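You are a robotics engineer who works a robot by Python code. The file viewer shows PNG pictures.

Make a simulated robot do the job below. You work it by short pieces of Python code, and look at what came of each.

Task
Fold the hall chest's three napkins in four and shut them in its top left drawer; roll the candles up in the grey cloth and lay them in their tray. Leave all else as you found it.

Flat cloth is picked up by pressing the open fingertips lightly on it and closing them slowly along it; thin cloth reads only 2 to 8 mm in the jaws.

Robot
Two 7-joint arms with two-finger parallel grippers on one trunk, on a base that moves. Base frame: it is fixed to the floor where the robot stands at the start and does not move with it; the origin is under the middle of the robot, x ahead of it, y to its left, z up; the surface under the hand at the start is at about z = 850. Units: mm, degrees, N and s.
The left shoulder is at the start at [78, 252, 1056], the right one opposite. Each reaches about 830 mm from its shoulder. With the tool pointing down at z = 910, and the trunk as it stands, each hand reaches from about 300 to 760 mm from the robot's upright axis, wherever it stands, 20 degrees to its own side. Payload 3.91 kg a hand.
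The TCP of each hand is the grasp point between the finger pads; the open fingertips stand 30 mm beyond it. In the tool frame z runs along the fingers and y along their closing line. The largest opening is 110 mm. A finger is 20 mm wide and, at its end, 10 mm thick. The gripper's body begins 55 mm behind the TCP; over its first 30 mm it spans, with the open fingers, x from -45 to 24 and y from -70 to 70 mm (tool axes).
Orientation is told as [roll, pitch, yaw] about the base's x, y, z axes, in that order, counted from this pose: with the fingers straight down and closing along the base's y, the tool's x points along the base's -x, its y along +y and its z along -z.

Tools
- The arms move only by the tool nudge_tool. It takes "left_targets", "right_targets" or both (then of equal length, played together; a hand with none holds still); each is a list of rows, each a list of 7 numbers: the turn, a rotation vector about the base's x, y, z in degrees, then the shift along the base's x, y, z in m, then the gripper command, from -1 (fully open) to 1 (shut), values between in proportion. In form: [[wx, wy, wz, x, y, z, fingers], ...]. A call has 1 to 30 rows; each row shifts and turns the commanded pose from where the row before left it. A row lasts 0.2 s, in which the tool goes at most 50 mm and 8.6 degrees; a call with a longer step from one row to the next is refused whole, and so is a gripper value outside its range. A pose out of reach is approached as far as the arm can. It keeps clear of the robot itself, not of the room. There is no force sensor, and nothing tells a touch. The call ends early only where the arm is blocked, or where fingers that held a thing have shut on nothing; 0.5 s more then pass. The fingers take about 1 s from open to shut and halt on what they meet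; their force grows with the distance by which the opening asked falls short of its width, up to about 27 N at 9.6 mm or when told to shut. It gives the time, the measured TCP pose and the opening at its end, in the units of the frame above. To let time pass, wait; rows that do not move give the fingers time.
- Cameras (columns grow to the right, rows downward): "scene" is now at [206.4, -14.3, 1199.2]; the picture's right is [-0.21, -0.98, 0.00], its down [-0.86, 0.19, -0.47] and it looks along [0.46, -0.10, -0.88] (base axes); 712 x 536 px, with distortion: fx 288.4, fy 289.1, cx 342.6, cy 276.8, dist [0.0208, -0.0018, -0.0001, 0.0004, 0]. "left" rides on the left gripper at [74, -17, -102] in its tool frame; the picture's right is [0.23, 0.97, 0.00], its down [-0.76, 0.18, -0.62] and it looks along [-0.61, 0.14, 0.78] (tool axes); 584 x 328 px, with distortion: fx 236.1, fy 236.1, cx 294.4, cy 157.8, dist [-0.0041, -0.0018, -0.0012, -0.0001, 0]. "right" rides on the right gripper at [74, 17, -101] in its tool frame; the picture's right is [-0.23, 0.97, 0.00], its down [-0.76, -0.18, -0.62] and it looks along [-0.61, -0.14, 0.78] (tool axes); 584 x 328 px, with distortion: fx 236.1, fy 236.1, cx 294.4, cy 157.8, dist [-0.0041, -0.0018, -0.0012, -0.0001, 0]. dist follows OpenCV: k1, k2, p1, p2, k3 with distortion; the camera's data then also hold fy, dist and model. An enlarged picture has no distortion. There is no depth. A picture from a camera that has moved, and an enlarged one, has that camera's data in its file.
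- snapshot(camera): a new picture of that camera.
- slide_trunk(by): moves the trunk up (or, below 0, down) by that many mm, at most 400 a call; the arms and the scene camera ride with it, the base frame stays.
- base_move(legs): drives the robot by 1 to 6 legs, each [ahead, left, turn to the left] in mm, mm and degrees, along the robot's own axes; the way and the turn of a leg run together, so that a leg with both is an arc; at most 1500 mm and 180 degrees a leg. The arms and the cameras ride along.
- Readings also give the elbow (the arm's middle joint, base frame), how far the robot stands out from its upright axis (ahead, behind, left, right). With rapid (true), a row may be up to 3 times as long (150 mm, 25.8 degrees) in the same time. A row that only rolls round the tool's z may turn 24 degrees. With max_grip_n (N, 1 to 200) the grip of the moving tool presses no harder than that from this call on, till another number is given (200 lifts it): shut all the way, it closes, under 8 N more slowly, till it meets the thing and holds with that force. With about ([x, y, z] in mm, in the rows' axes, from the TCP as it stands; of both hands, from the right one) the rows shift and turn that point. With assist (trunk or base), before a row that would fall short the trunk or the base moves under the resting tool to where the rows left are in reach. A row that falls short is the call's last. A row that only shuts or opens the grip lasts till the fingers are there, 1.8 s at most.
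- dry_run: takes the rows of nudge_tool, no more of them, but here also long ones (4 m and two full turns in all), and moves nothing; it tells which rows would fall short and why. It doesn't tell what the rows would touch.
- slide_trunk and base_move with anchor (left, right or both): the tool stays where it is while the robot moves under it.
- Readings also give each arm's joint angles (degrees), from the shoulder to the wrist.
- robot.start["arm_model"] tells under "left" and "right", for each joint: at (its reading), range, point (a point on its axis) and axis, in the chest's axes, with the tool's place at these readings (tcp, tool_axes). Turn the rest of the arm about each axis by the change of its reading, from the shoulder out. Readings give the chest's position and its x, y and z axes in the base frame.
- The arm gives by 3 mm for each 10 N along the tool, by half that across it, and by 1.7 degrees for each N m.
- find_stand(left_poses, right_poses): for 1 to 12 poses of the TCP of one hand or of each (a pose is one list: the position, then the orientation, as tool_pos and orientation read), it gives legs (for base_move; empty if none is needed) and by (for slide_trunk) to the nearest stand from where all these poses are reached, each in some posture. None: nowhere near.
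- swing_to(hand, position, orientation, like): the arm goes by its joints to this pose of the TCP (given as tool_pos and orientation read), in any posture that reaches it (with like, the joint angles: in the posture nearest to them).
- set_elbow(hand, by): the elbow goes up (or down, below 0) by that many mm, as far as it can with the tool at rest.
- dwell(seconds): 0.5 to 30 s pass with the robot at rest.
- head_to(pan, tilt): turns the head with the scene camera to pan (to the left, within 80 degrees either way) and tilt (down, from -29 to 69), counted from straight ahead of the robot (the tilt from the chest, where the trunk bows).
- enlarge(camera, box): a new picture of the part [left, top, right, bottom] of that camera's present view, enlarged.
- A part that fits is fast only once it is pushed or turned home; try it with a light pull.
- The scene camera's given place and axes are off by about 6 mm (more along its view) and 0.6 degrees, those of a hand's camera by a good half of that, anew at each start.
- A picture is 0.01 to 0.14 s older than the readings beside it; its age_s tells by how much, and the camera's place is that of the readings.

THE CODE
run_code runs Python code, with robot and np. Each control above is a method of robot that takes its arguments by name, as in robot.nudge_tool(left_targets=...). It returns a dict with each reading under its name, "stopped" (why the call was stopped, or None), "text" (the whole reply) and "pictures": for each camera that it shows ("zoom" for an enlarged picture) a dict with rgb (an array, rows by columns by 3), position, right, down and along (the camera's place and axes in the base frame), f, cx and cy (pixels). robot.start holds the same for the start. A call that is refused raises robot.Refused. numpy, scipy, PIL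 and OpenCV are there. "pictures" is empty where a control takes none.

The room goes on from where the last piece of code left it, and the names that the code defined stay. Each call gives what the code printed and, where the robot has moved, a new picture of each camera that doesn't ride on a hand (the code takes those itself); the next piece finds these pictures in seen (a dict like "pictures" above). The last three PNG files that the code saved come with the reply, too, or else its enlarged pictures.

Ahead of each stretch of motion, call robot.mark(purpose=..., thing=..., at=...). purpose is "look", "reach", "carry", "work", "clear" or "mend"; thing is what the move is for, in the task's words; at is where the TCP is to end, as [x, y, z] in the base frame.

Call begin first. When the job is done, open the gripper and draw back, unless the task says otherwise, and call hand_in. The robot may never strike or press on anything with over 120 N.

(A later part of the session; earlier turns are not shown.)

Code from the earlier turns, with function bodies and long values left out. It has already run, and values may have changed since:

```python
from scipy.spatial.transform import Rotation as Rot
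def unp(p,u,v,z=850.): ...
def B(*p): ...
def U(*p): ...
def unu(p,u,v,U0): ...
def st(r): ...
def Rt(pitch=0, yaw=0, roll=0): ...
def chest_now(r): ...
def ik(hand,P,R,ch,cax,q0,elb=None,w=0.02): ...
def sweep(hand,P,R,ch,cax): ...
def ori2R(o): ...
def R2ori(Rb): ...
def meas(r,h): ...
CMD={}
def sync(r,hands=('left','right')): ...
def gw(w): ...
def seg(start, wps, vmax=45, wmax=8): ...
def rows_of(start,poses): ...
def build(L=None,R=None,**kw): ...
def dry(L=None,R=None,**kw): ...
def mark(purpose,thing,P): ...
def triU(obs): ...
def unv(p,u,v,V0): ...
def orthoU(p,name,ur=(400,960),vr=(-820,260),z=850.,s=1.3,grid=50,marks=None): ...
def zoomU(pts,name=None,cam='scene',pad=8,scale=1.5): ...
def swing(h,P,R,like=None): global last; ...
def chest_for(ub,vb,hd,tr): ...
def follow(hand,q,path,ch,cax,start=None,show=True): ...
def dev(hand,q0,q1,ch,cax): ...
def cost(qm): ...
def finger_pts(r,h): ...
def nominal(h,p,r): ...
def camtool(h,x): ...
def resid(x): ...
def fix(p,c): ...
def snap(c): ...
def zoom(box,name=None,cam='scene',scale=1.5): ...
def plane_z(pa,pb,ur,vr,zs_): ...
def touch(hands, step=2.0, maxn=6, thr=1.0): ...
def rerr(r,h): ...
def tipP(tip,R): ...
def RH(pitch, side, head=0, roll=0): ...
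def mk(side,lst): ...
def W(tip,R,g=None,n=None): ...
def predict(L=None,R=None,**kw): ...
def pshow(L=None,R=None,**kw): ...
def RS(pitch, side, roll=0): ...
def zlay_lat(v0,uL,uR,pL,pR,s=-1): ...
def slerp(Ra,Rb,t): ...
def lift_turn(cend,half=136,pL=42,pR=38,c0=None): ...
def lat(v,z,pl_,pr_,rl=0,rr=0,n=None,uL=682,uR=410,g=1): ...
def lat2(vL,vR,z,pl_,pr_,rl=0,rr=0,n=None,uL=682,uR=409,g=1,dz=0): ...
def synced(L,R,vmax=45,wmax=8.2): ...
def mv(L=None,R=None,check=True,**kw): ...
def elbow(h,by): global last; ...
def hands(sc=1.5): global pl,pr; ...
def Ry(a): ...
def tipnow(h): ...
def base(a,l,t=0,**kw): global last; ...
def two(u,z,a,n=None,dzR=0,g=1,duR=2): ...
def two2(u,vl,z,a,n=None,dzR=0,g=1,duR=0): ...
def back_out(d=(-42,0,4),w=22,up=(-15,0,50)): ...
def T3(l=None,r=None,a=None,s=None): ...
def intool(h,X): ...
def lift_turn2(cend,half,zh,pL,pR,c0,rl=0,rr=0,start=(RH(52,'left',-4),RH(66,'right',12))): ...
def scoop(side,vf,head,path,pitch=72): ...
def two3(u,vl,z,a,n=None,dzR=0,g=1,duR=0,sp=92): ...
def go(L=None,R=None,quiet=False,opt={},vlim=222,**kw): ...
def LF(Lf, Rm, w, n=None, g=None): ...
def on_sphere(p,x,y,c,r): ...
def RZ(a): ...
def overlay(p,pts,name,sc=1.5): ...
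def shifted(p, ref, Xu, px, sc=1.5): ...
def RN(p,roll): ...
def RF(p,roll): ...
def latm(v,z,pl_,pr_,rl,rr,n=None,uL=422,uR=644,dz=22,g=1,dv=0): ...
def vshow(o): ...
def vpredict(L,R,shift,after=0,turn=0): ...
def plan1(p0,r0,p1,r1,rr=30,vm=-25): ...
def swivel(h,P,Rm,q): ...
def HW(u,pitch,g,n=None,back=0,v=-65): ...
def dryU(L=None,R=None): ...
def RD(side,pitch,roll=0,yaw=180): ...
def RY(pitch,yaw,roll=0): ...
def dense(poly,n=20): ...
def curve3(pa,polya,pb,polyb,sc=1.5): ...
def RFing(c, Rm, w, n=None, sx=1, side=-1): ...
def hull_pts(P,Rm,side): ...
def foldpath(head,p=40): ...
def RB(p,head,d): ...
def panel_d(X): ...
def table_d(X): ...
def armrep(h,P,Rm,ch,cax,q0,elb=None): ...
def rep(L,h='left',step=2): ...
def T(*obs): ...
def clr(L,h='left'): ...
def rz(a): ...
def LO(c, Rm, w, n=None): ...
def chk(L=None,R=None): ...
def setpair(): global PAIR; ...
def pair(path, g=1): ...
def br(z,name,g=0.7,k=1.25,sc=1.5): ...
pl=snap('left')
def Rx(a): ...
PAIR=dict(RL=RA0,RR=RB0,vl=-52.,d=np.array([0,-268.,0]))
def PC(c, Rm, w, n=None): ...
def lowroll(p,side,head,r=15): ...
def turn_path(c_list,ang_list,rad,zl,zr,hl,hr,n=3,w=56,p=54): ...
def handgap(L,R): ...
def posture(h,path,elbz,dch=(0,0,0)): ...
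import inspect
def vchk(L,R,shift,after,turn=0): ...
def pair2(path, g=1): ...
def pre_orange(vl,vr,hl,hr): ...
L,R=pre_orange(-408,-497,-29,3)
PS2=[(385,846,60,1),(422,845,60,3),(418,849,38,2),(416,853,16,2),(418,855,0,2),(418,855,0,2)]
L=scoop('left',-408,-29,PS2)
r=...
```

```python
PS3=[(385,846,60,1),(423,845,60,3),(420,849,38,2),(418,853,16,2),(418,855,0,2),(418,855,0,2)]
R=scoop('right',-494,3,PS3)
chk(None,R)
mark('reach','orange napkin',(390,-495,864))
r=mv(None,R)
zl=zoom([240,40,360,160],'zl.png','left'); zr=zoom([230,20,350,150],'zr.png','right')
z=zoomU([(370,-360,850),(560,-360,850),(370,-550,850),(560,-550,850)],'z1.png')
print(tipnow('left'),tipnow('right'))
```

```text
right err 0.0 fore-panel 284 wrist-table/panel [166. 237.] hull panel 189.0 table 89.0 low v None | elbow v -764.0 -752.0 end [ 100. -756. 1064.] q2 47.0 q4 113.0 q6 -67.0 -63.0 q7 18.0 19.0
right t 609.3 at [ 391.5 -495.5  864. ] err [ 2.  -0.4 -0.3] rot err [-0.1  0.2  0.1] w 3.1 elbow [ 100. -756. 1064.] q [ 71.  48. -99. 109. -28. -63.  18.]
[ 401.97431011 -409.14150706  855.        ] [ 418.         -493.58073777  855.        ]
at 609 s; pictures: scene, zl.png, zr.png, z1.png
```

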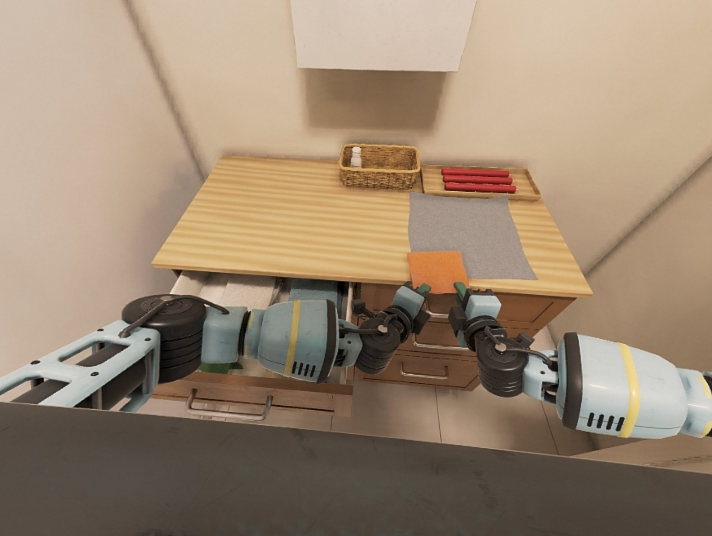

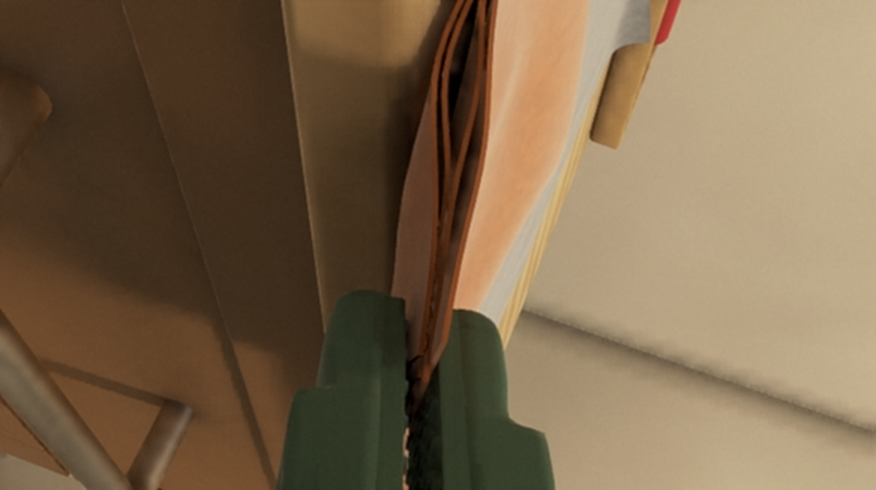

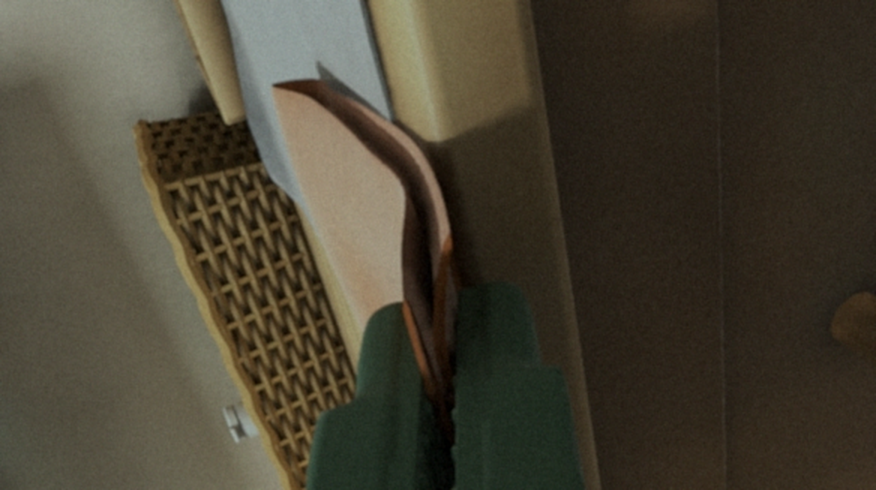

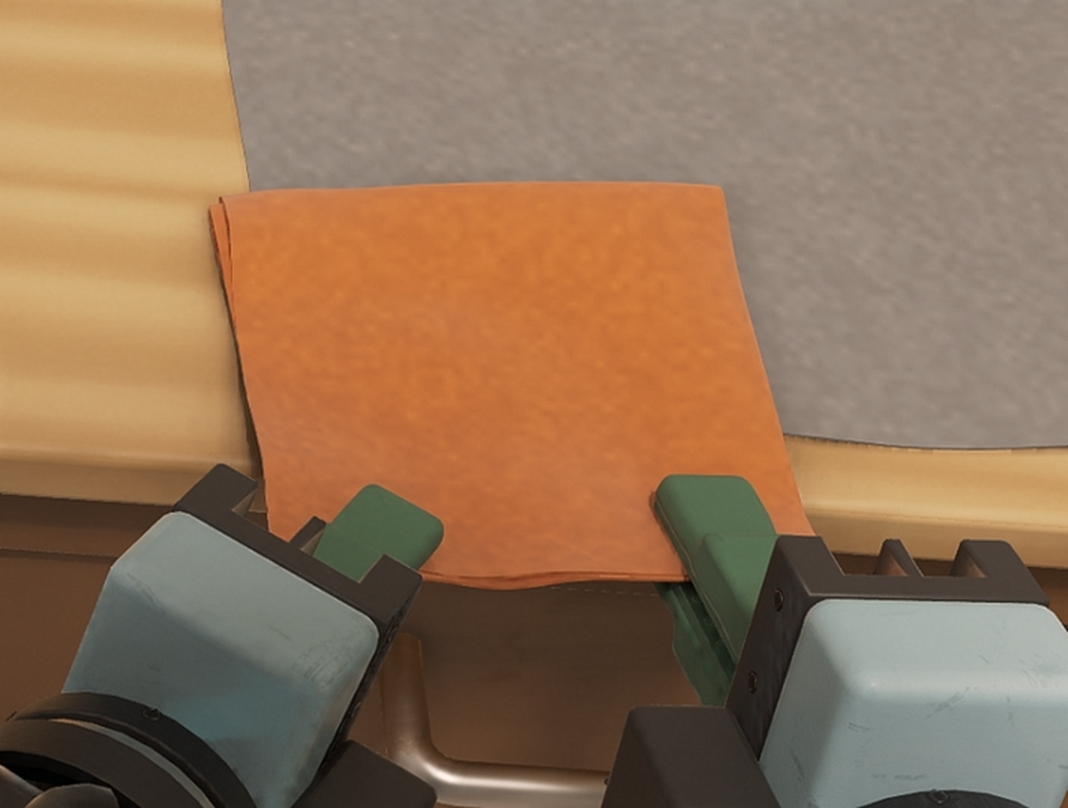

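```python
setpair(); PAIR['d']=PAIR['d']+[0,2.5,0]; print(PAIR['vl'],PAIR['d'])
p1=[(412,900,10,10,12,3),(410,955,32,32,45,3),(385,965,50,50,140,4),(330,940,64,64,270,5),(262,875,72,72,321,4),(236,835,72,72,321,2)]
p2=[(236,812,72,72,321,2),(268,782,76,76,321,3),(298,752,78,78,321,3),(318,728,78,78,321,3)]
L,R=pair2(p1+p2); chk(L,R); print(handgap(L,R).min())
L_,R_=synced(L,R); ps_=build(L_,R_)
for h in ps_: print(h,[(int(panel_d(hull_pts(P,Rm,h)).min()),int(table_d(hull_pts(P,Rm,h)).min())) for P,Rm,g in ps_[h]][-12:])
```

```text
-409.14150705507876 [ 16.02568989 -81.93923071   0.        ]
left err 0.0 fore-panel 138 wrist-table/panel [ 86. 128.] hull panel 20.0 table 16.0 low v None | elbow v 2.0 254.0 end [ 130.  177. 1071.] q2 10.0 q4 115.0 q6 -55.0 -45.0 q7 -79.0 1.0
right err 0.0 fore-panel 169 wrist-table/panel [ 90. 135.] hull panel 27.0 table 18.0 low v None | elbow v -759.0 -407.0 end [ 170. -407. 1049.] q2 -16.0 q4 117.0 q6 -87.0 -64.0 q7 -35.0 14.0
35.0
left [(66, 120), (55, 116), (43, 113), (35, 99), (26, 85), (20, 73), (21, 60), (30, 47), (39, 35), (43, 29), (49, 22), (56, 15)]
right [(78, 124), (66, 119), (55, 115), (46, 101), (38, 87), (30, 75), (26, 64), (30, 52), (38, 38), (45, 31), (51, 24), (58, 18)]
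at 609 s; pictures: none, as the robot has not moved
```

```python
L,R=pair2(p1[:4])
mark('carry','orange napkin',(322,-130,748))
r=mv(L,R,vlim=240)
elbow('left',-75)
L,R=pair2(p1[4:]+p2); chk(L,R)
z=zoomU([(200,30,900),(450,-300,900),(200,-300,680),(450,30,680)],'z1.png')
```

```text
left t 612.8 at [ 329.1 -123.7  965.8] err [ 1.3 -0.1  0.2] rot err [-0.1 -0.2 -0. ] w 3.1 elbow [ 132.  218. 1173.] q [ 97.  52. -92. 110.  96. -54. -50.]
right t 612.8 at [ 334.9 -222.2  955.1] err [ 2.   0.4 -0.2] rot err [ 0.  -0.1 -0. ] w 3.1 elbow [ 234. -532. 1148.] q [ 96.   6. -88.  87.  71. -86.  -9.]
left elbow [ 117.  209. 1101.] q [ 76.  49. -65. 110.  86. -69. -50.] None
left err 0.0 fore-panel 143 wrist-table/panel [ 86. 129.] hull panel 20.0 table 16.0 low v None | elbow v 173.0 251.0 end [ 102.  173. 1028.] q2 41.0 q4 115.0 q6 -68.0 -57.0 q7 -77.0 -51.0
right err 0.0 fore-panel 169 wrist-table/panel [ 90. 135.] hull panel 27.0 table 18.0 low v None | elbow v -521.0 -408.0 end [ 172. -408. 1049.] q2 -16.0 q4 87.0 q6 -86.0 -70.0 q7 -35.0 -1.0
at 615 s; pictures: scene, z1.png
```

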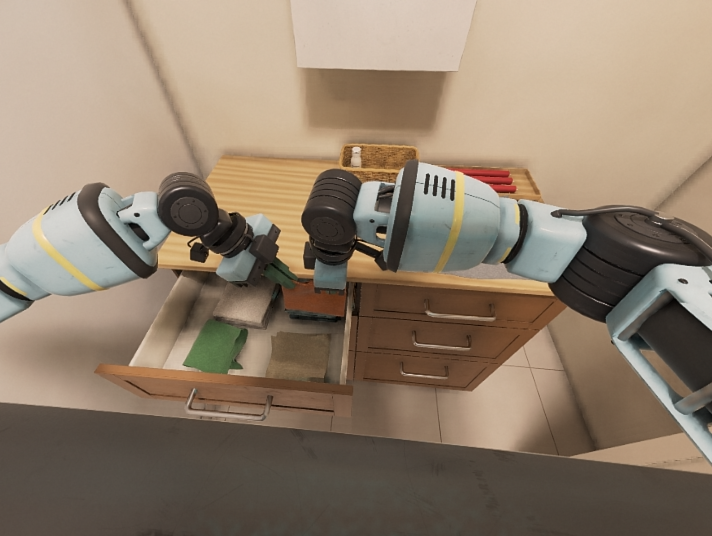

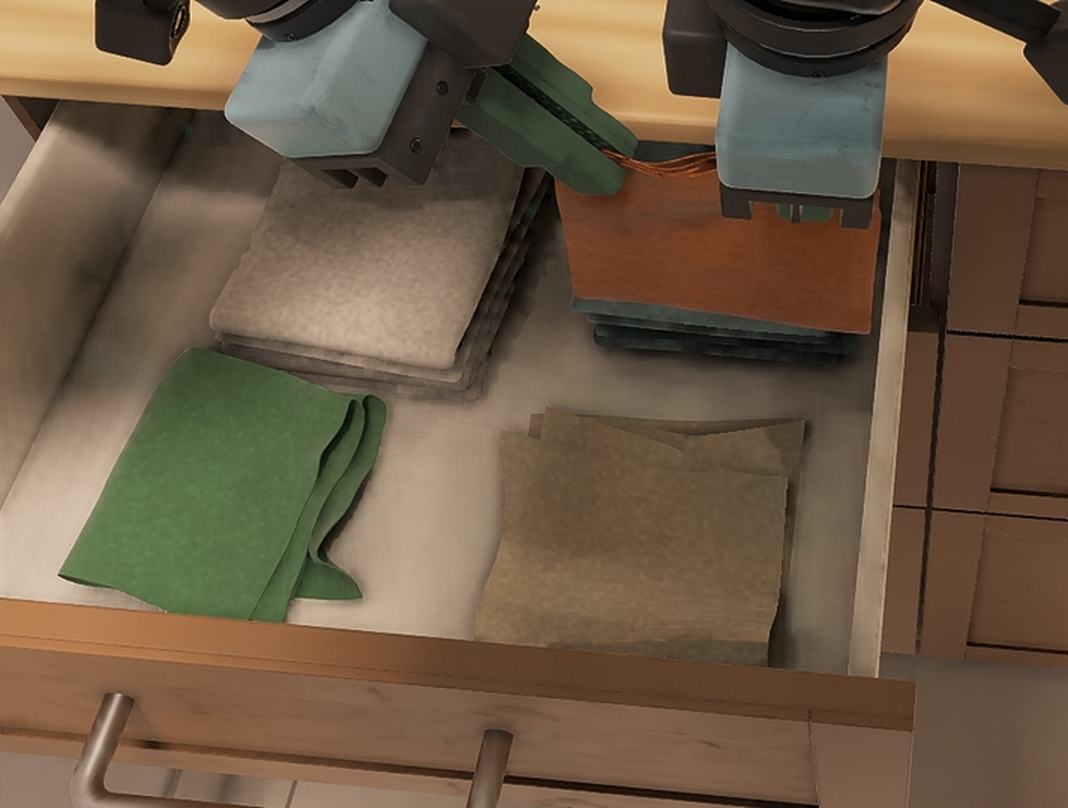

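```python
pA=[(292,885,75,75,305,4),(246,836,85,85,316,4),(242,812,85,85,316,2)]
pB=[(270,783,83,83,316,3),(298,753,80,80,316,3),(318,729,78,78,316,3)]
L,R=pair2(pA+pB); chk(L,R); print(dryU(L,R))
L_,R_=synced(L,R); ps_=build(L_,R_)
for h in ps_: print(h,[(int(panel_d(hull_pts(P,Rm,h)).min()),int(table_d(hull_pts(P,Rm,h)).min())) for P,Rm,g in ps_[h]])
```

```text
left err 0.0 fore-panel 143 wrist-table/panel [ 87. 140.] hull panel 31.0 table 16.0 low v None | elbow v 171.0 227.0 end [ 103.  171. 1027.] q2 41.0 q4 109.0 q6 -70.0 -63.0 q7 -76.0 -51.0
right err 0.0 fore-panel 170 wrist-table/panel [ 91. 145.] hull panel 37.0 table 18.0 low v None | elbow v -523.0 -416.0 end [ 175. -416. 1049.] q2 -14.0 q4 86.0 q6 -86.0 -71.0 q7 -34.0 -9.0
every row is in reach
left [(160, 151), (148, 135), (136, 121), (124, 108), (112, 99), (101, 93), (90, 91), (80, 93), (68, 91), (56, 92), (46, 80), (37, 69), (32, 58), (31, 49), (35, 40), (43, 32), (45, 26), (50, 21), (56, 15)]
right [(170, 156), (158, 140), (146, 126), (134, 113), (123, 104), (113, 97), (102, 94), (92, 95), (80, 93), (68, 93), (58, 83), (49, 74), (41, 65), (37, 54), (37, 44), (41, 35), (46, 29), (52, 23), (58, 18)]
at 615 s; pictures: scene
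```

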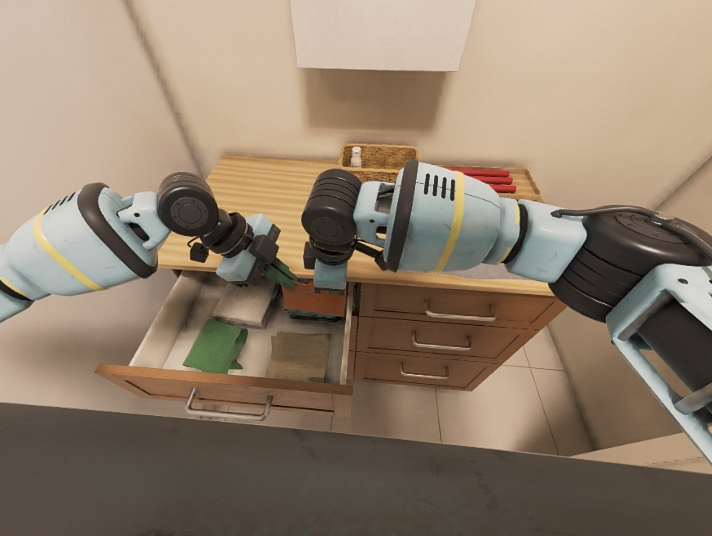

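```python
L,R=pair2(pA+pB[:2])
r=mv(L,R,vlim=240)
z=zoomU([(200,30,850),(450,-300,850),(200,-300,680),(450,30,680)],'z1.png')
hands()
```

```text
left t 618.4 at [304.9 -78.  778.2] err [ 1.9 -0.4  0. ] rot err [-0.1 -0.  -0.2] w 3.1 elbow [  94.  185. 1034.] q [ 61.  44. -69.  84.  93. -66. -71.]
right t 618.4 at [ 307.5 -177.6  766.4] err [ 2.6 -1.  -0.5] rot err [0.  0.  0.1] w 3.1 elbow [ 184. -438. 1053.] q [ 77. -10. -92.  50.  74. -75. -29.]
at 618 s; pictures: scene, z1.png, l0.png, r0.png
```

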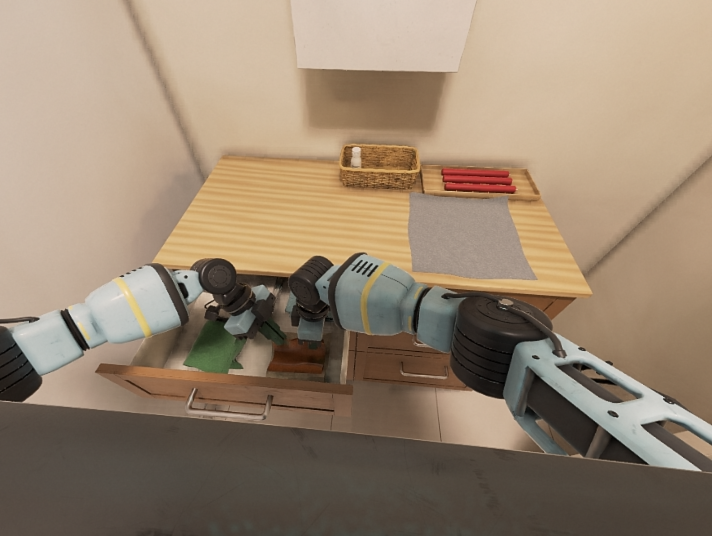

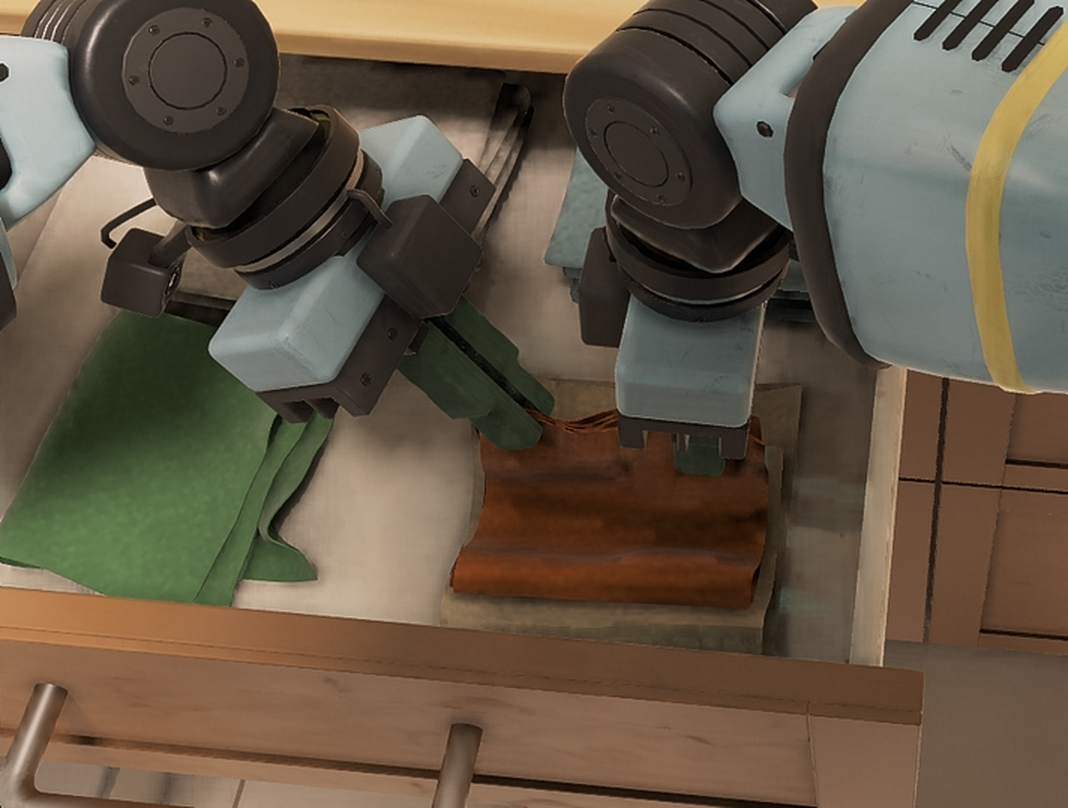

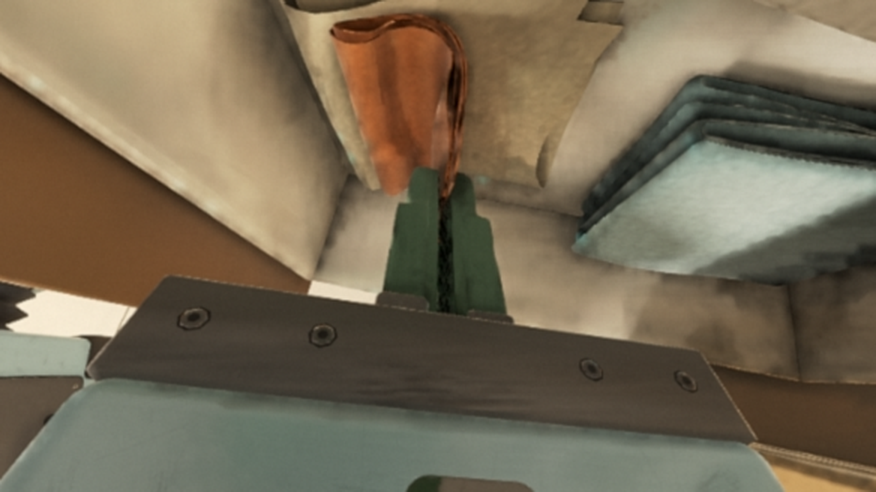

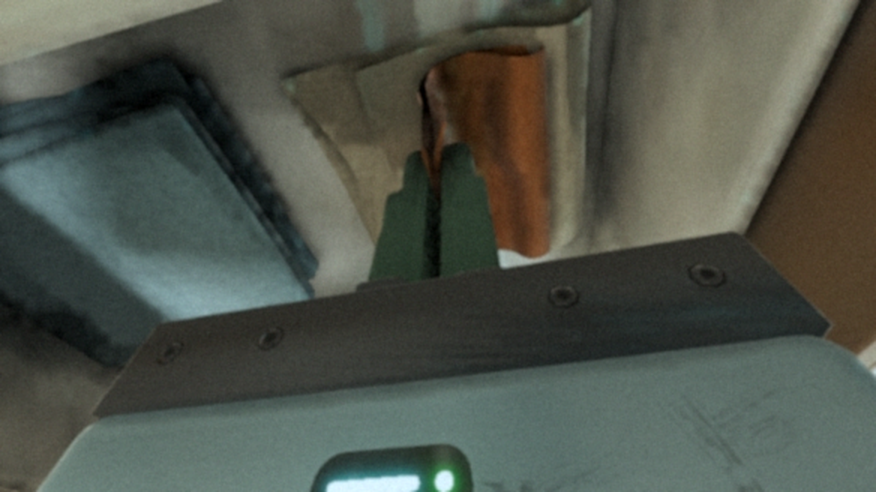

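```python
g=gw(24)
pC=[(317,734,76,76,316,2),(332,720,71,71,316,2)]
pD=[(343,719,66,66,316,2,g),(356,722,60,60,316,2,g),(352,765,60,60,316,2,g),(335,865,60,60,312,3,g)]
L,R=pair2(pC+pD); chk(L,R); print(dryU(L,R))
L_,R_=synced(L,R); ps_=build(L_,R_)
for h in ps_: print(h,[(int(hull_pts(P,Rm,h)[:,2].min()),int(table_d(hull_pts(P,Rm,h)).min())) for P,Rm,g in ps_[h]])
L,R=pair2(pC); r=mv(L,R,vlim=240)
z=zoomU([(200,30,850),(450,-300,850),(200,-300,680),(450,30,680)],'z1.png')
hands()
```

```text
left err 0.0 fore-panel 129 wrist-table/panel [ 88. 139.] hull panel 46.0 table 5.0 low v (np.float64(-17.0), np.float64(60.0), np.float64(764.0)) | elbow v 171.0 225.0 end [  79.  225. 1077.] q2 41.0 q4 106.0 q6 -64.0 -48.0 q7 -79.0 -61.0
right err 0.0 fore-panel 152 wrist-table/panel [ 93. 137.] hull panel 48.0 table 8.0 low v None | elbow v -485.0 -420.0 end [ 222. -485. 1114.] q2 -14.0 q4 77.0 q6 -78.0 -61.0 q7 -31.0 -8.0
every row is in reach
left [(798, 26), (790, 19), (784, 16), (775, 13), (772, 12), (768, 12), (766, 8), (764, 4), (785, 6), (807, 8), (840, 31), (874, 64), (907, 98)]
right [(803, 28), (796, 22), (793, 20), (787, 17), (783, 16), (780, 13), (777, 9), (775, 7), (796, 9), (818, 11), (851, 36), (884, 69), (918, 103)]
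left t 619.7 at [334.5 -77.5 745.8] err [1.5 0.1 0.2] rot err [ 0.2  0.2 -0.2] w 3.1 elbow [  98.  171. 1023.] q [ 60.  41. -70.  78.  89. -57. -78.]
right t 619.7 at [ 338.9 -177.1  734.2] err [ 2.2 -0.5 -0.6] rot err [-0.   0.2  0.2] w 3.1 elbow [ 173. -419. 1045.] q [ 75. -14. -95.  40.  67. -66. -31.]
at 620 s; pictures: scene, z1.png, l0.png, r0.png
```

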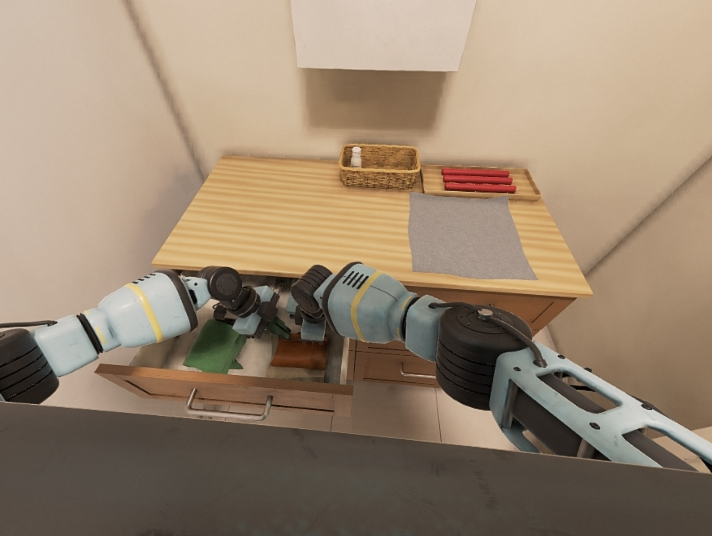

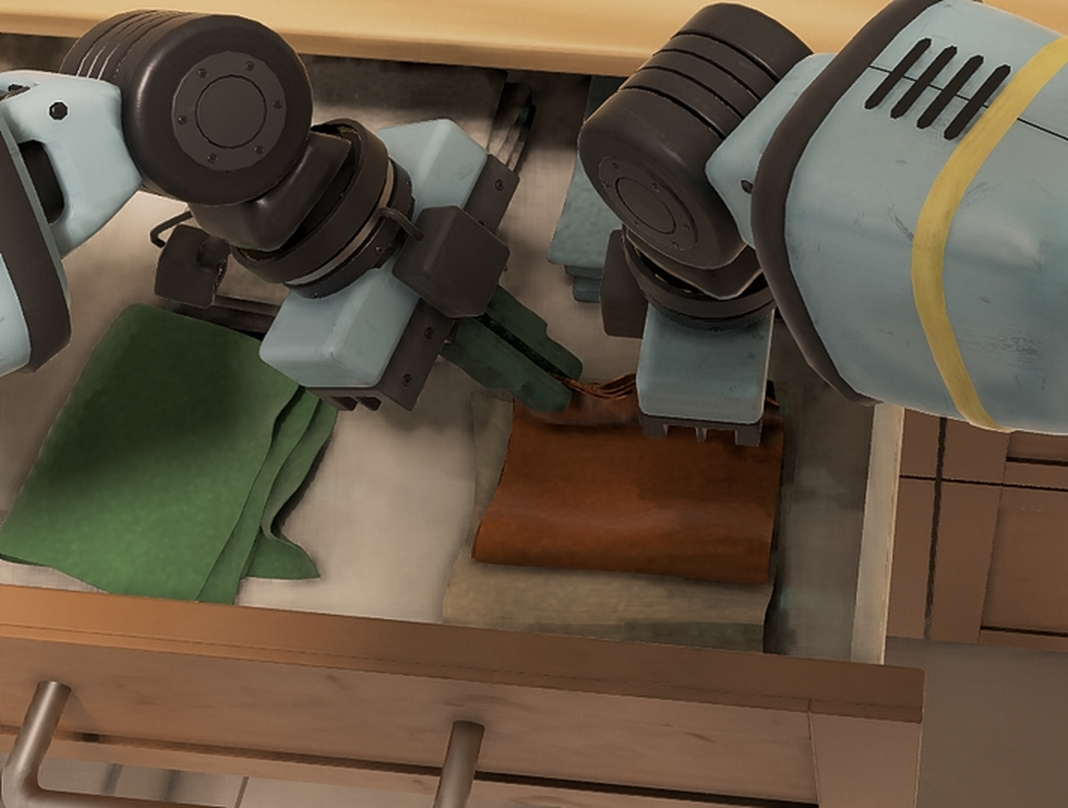

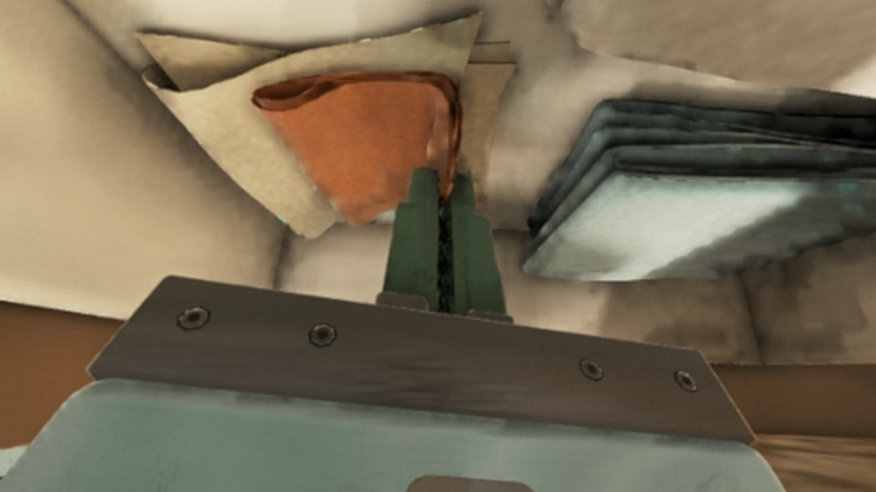

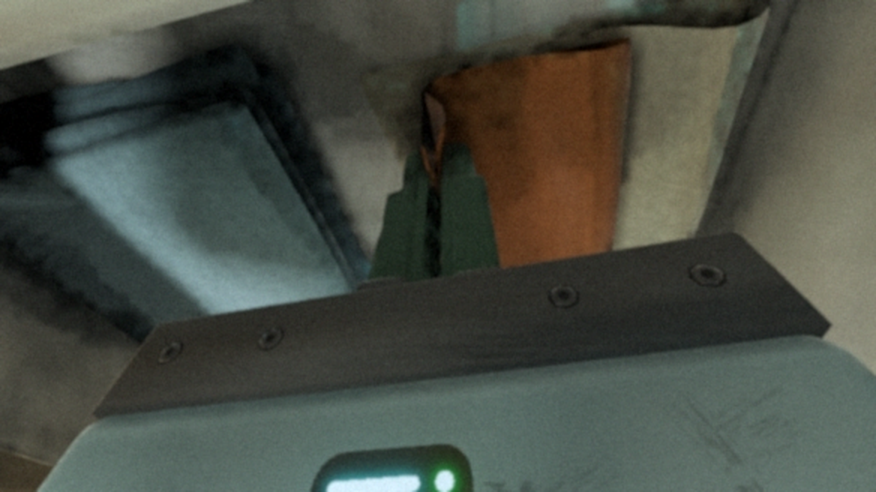

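```python
g=gw(26)
pD=[(341,720,66,66,316,2,g),(351,723,59,59,316,2,g),(348,765,58,58,314,2,g),(340,865,58,58,305,3,g)]
L,R=pair2(pD); chk(L,R)
mark('clear','orange napkin',(335,-140,890))
r=mv(L,R,vlim=240)
z=zoomU([(200,30,850),(450,-300,850),(200,-300,680),(450,30,680)],'z1.png')
hands()
```

```text
left err 0.0 fore-panel 127 wrist-table/panel [ 90. 132.] hull panel 57.0 table 11.0 low v (np.float64(-17.0), np.float64(60.0), np.float64(764.0)) | elbow v 174.0 223.0 end [  83.  223. 1077.] q2 41.0 q4 106.0 q6 -58.0 -46.0 q7 -78.0 -60.0
right err 0.0 fore-panel 148 wrist-table/panel [ 95. 130.] hull panel 59.0 table 14.0 low v (np.float64(-204.0), np.float64(-204.0), np.float64(775.0)) | elbow v -493.0 -425.0 end [ 223. -493. 1112.] q2 -13.0 q4 79.0 q6 -78.0 -62.0 q7 -27.0 -7.0
left t 622.1 at [337.2 -87.6 889.4] err [ 2.1  1.  -0.8] rot err [-0.   0.3  0.1] w 26.2 elbow [  84.  222. 1078.] q [ 67.  52. -66. 105.  80. -58. -61.]
right t 622.1 at [ 343.1 -188.1  879.9] err [ 1.9 -0.5 -0.6] rot err [0.  0.2 0. ] w 25.5 elbow [ 224. -492. 1119.] q [ 91.  -1. -96.  78.  62. -76.  -7.]
at 622 s; pictures: scene, z1.png, l0.png, r0.png
```

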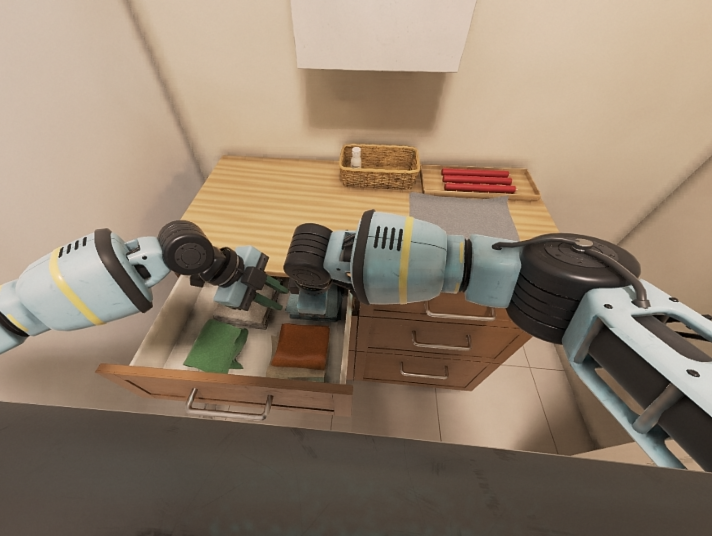

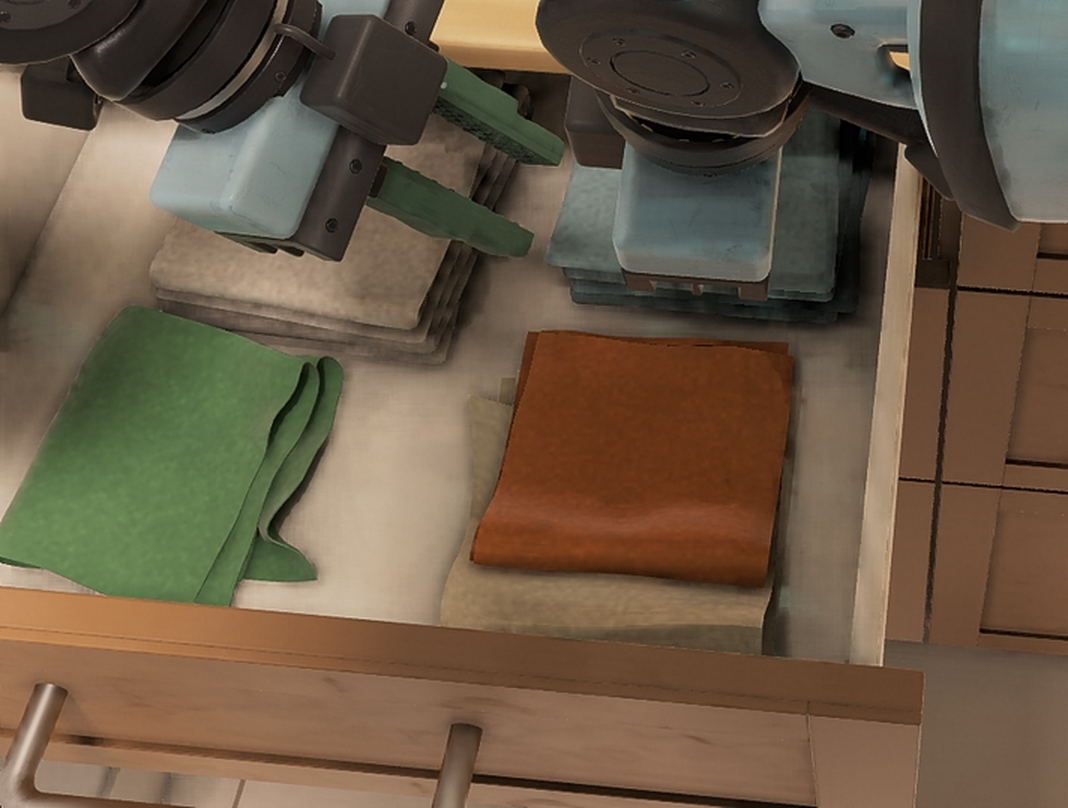

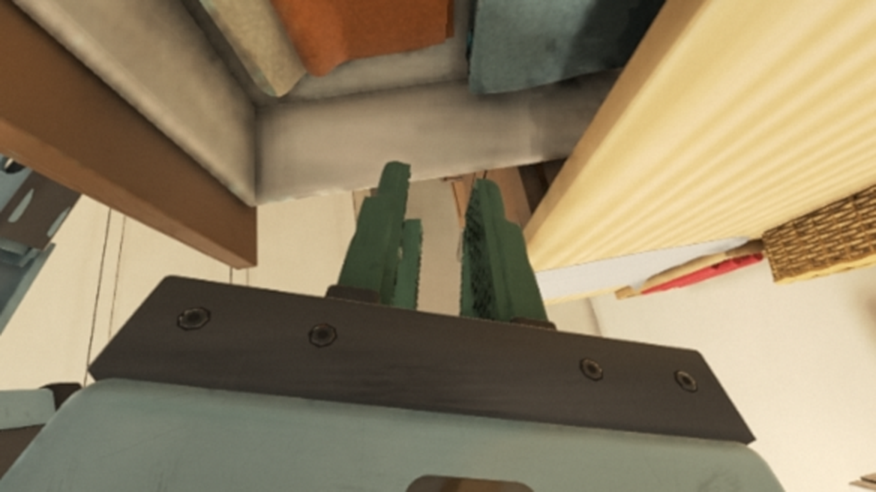

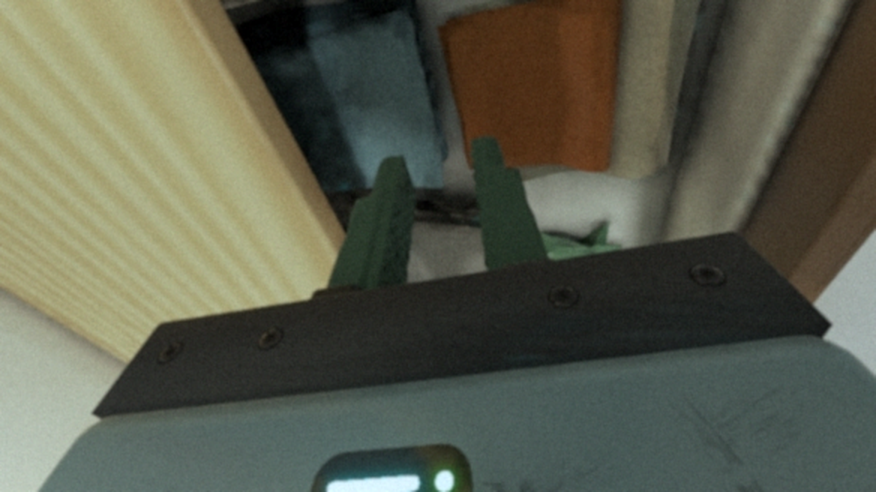

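```python
Rg=Ry(72)@RH(72,'left',24); print(Rg.round(2))
L=[W((322,-30,850),Ry(64)@RH(72,'left',-10),gw(36),4),W((302,70,810),Ry(72)@RH(72,'left',14),gw(36),4),W((296,118,755),Rg,gw(36),4)]
chk(L,None); rep(L,'left'); print(dryU(L,None))
R=[(CMD['right']['P'],CMD['right']['R'],None,w[3]) for w in L]; print(handgap(L,R))
```

```text
[[-0.13  0.99 -0.03]
 [ 0.91  0.13  0.39]
 [ 0.39  0.03 -0.92]]
left err 0.0 fore-panel 166 wrist-table/panel [138. 130.] hull panel 29.0 table 51.0 low v None | elbow v 220.0 232.0 end [  86.  220. 1076.] q2 52.0 q4 110.0 q6 -89.0 -61.0 q7 -55.0 -33.0
[[  82  227 1084   68   53  -67  108   76  -61  -55]
 [  83  231 1093   70   55  -70  110   70  -70  -45]
 [  84  232 1097   71   55  -72  109   65  -78  -40]
 [  86  230 1096   72   55  -76  106   60  -86  -37]
 [  87  227 1091   71   54  -79  102   56  -89  -35]
 [  86  223 1081   70   53  -81   98   51  -88  -34]] [ 69.  52. -82.  95.  49. -88. -33.] err 0.0
hull 29.0 51.0 tip-table 90.0
every row is in reach
[ 41.  47.  53.  60.  72.  87. 103. 104. 103. 103. 105. 109.]
at 622 s; pictures: scene
```

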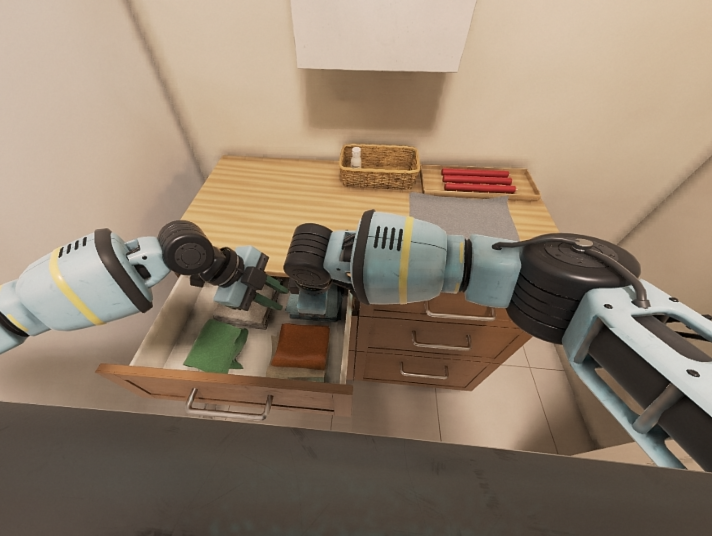

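```python
Rg=Rt(0,-90,24)
L=[W((322,-30,850),Ry(64)@RH(72,'left',-10),gw(36),4),W((302,70,810),Rt(0,-90,14),gw(36),4),W((296,118,750),Rg,gw(36),4)]
mark('reach','green napkin',(296,116,715))
r=mv(L,None,vlim=240)
hands()
zg=zoomU([(215,170,680),(390,170,680),(215,-30,680),(390,-30,680)],'zg.png',pad=3)
```

```text
left t 625.0 at [297.5 106.  777.3] err [ 1.5  0.2 -0.1] rot err [0.  0.2 0.1] w 36.0 elbow [  88.  218. 1075.] q [ 69.  52. -84.  95.  48. -87. -39.]
at 625 s; pictures: scene, l0.png, r0.png, zg.png
```

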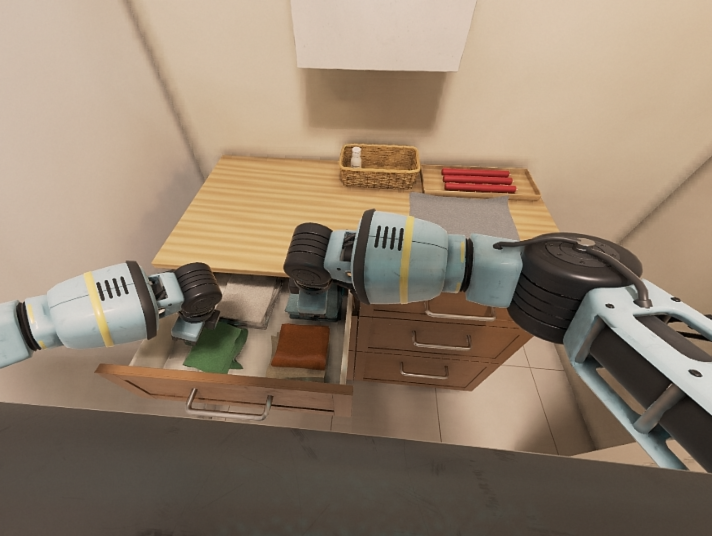

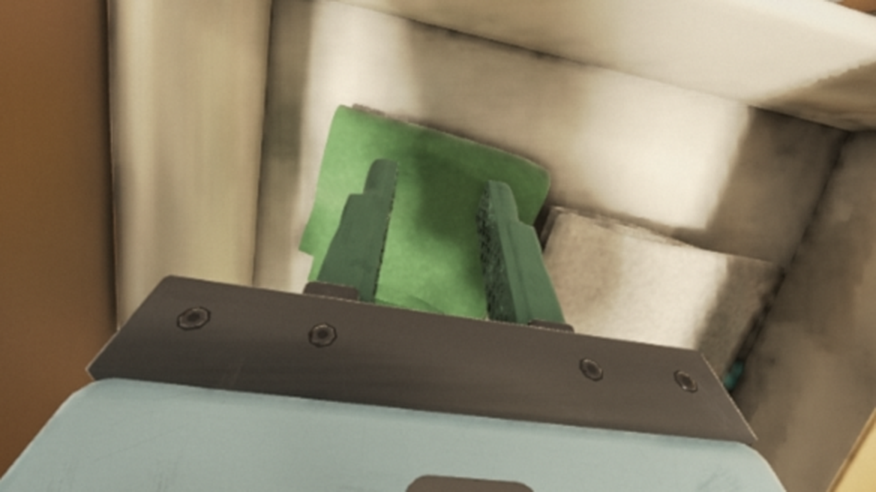

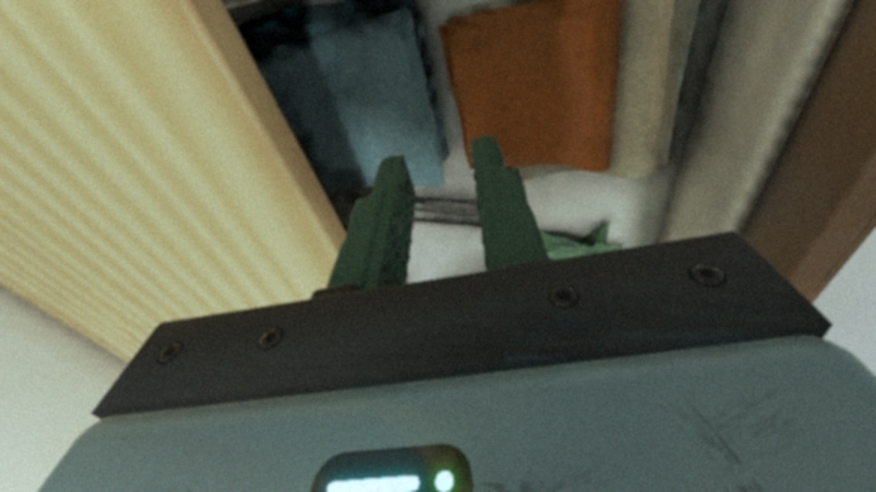

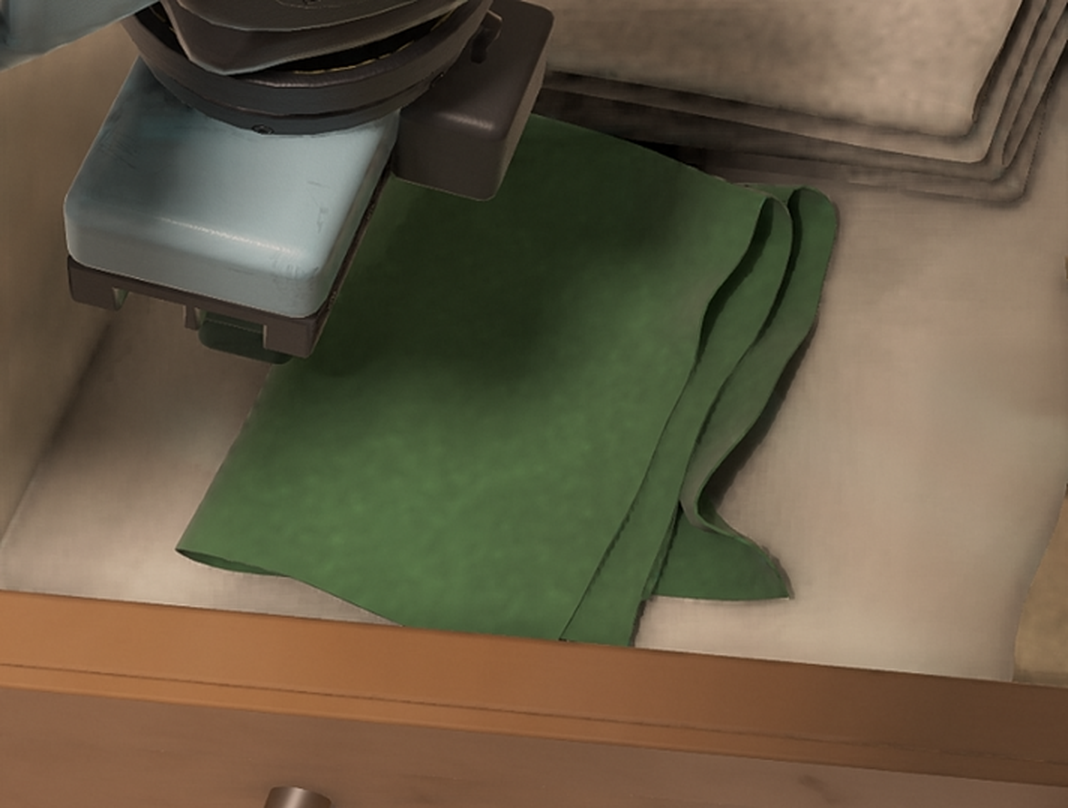

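```python
print('near-left',T((pl,340,105),(zg,176,549)))
print('c1',T((pl,298,250),(zg,545,668)))
for x,y in [(340,105),(440,130),(545,168),(298,250)]: print((x,y),[U(unp(pl,x/1.5,y/1.5,zz)).round() for zz in (680,690,700)])
for x,y in [(176,549),(270,365),(790,598),(650,597)]: print((x,y),[U(unp(zg,x/1.5,y/1.5,zz)).round() for zz in (678,690,700)])
# floor height from the wall/floor corner lines
for x,y in [(262,150),(255,280),(500,48),(700,100)]: print((x,y),[U(unp(pl,x/1.5,y/1.5,zz)).round() for zz in (672,676,680)])
zl=zoom([180,50,390,220],'zl.png','left')
```

```text
near-left (array([245. , 143.3, 696.2]), array([2.2, 2.2]))
c1 (array([228.8,  53.2, 678.5]), array([3.6, 3.6]))
(340, 105) [array([240., 146., 680.]), array([242., 145., 690.]), array([244., 145., 700.])]
(440, 130) [array([299., 144., 680.]), array([298., 144., 690.]), array([297., 143., 700.])]
(545, 168) [array([367., 135., 680.]), array([363., 135., 690.]), array([359., 135., 700.])]
(298, 250) [array([226.,  56., 680.]), array([229.,  59., 690.]), array([231.,  63., 700.])]
(176, 549) [array([253., 152., 678.]), array([248., 145., 690.]), array([245., 139., 700.])]
(270, 365) [array([302., 149., 678.]), array([297., 142., 690.]), array([293., 136., 700.])]
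(790, 598) [array([254.,  -2., 678.]), array([250.,  -7., 690.]), array([246., -11., 700.])]
(650, 597) [array([251.,  32., 678.]), array([247.,  27., 690.]), array([244.,  23., 700.])]
(262, 150) [array([198., 111., 672.]), array([199., 112., 676.]), array([201., 112., 680.])]
(255, 280) [array([199.,  28., 672.]), array([201.,  29., 676.]), array([202.,  31., 680.])]
(500, 48) [array([324., 197., 672.]), array([324., 195., 676.]), array([323., 194., 680.])]
(700, 100) [array([459., 197., 672.]), array([456., 195., 676.]), array([453., 194., 680.])]
at 625 s; pictures: zl.png
```

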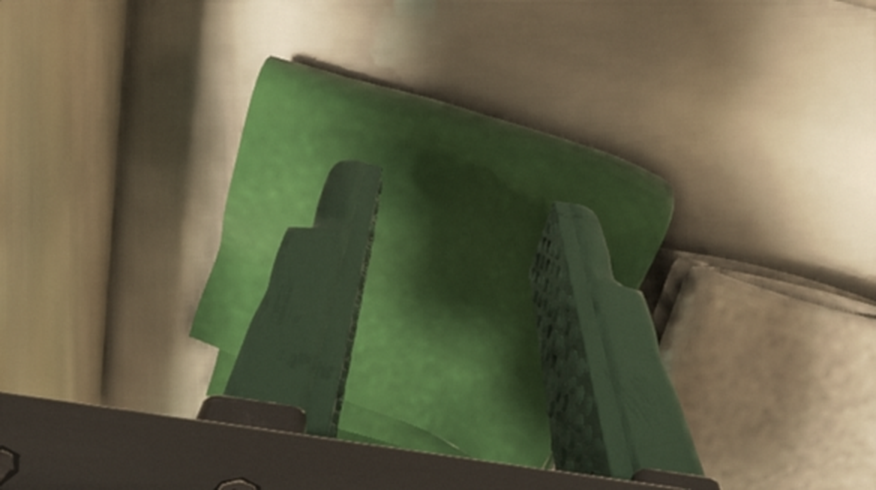

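```python
L=[W((292,131,712),Rg,gw(40),2),W((292,131,689),Rg,gw(40),3),W((295,115,688.5),Rg,gw(40),4)]
chk(L,None)
mark('work','green napkin',(298,88,716))
r=mv(L,None,vlim=240)
hands()
zg=zoomU([(215,170,680),(390,170,680),(215,-30,680),(390,-30,680)],'zg.png',pad=3)
```

```text
left err 0.0 fore-panel 108 wrist-table/panel [130.  93.] hull panel 20.0 table 58.0 low v (np.float64(39.0), np.float64(75.0), np.float64(748.0)) | elbow v 197.0 217.0 end [  92.  197. 1047.] q2 47.0 q4 93.0 q6 -84.0 -79.0 q7 -40.0 -39.0
left t 627.0 at [297.3 102.7 715.8] err [ 2.3 -0.1 -0.1] rot err [0.1 0.2 0.1] w 40.2 elbow [  91.  195. 1045.] q [ 65.  46. -85.  85.  44. -80. -39.]
at 627 s; pictures: scene, l0.png, r0.png, zg.png
```

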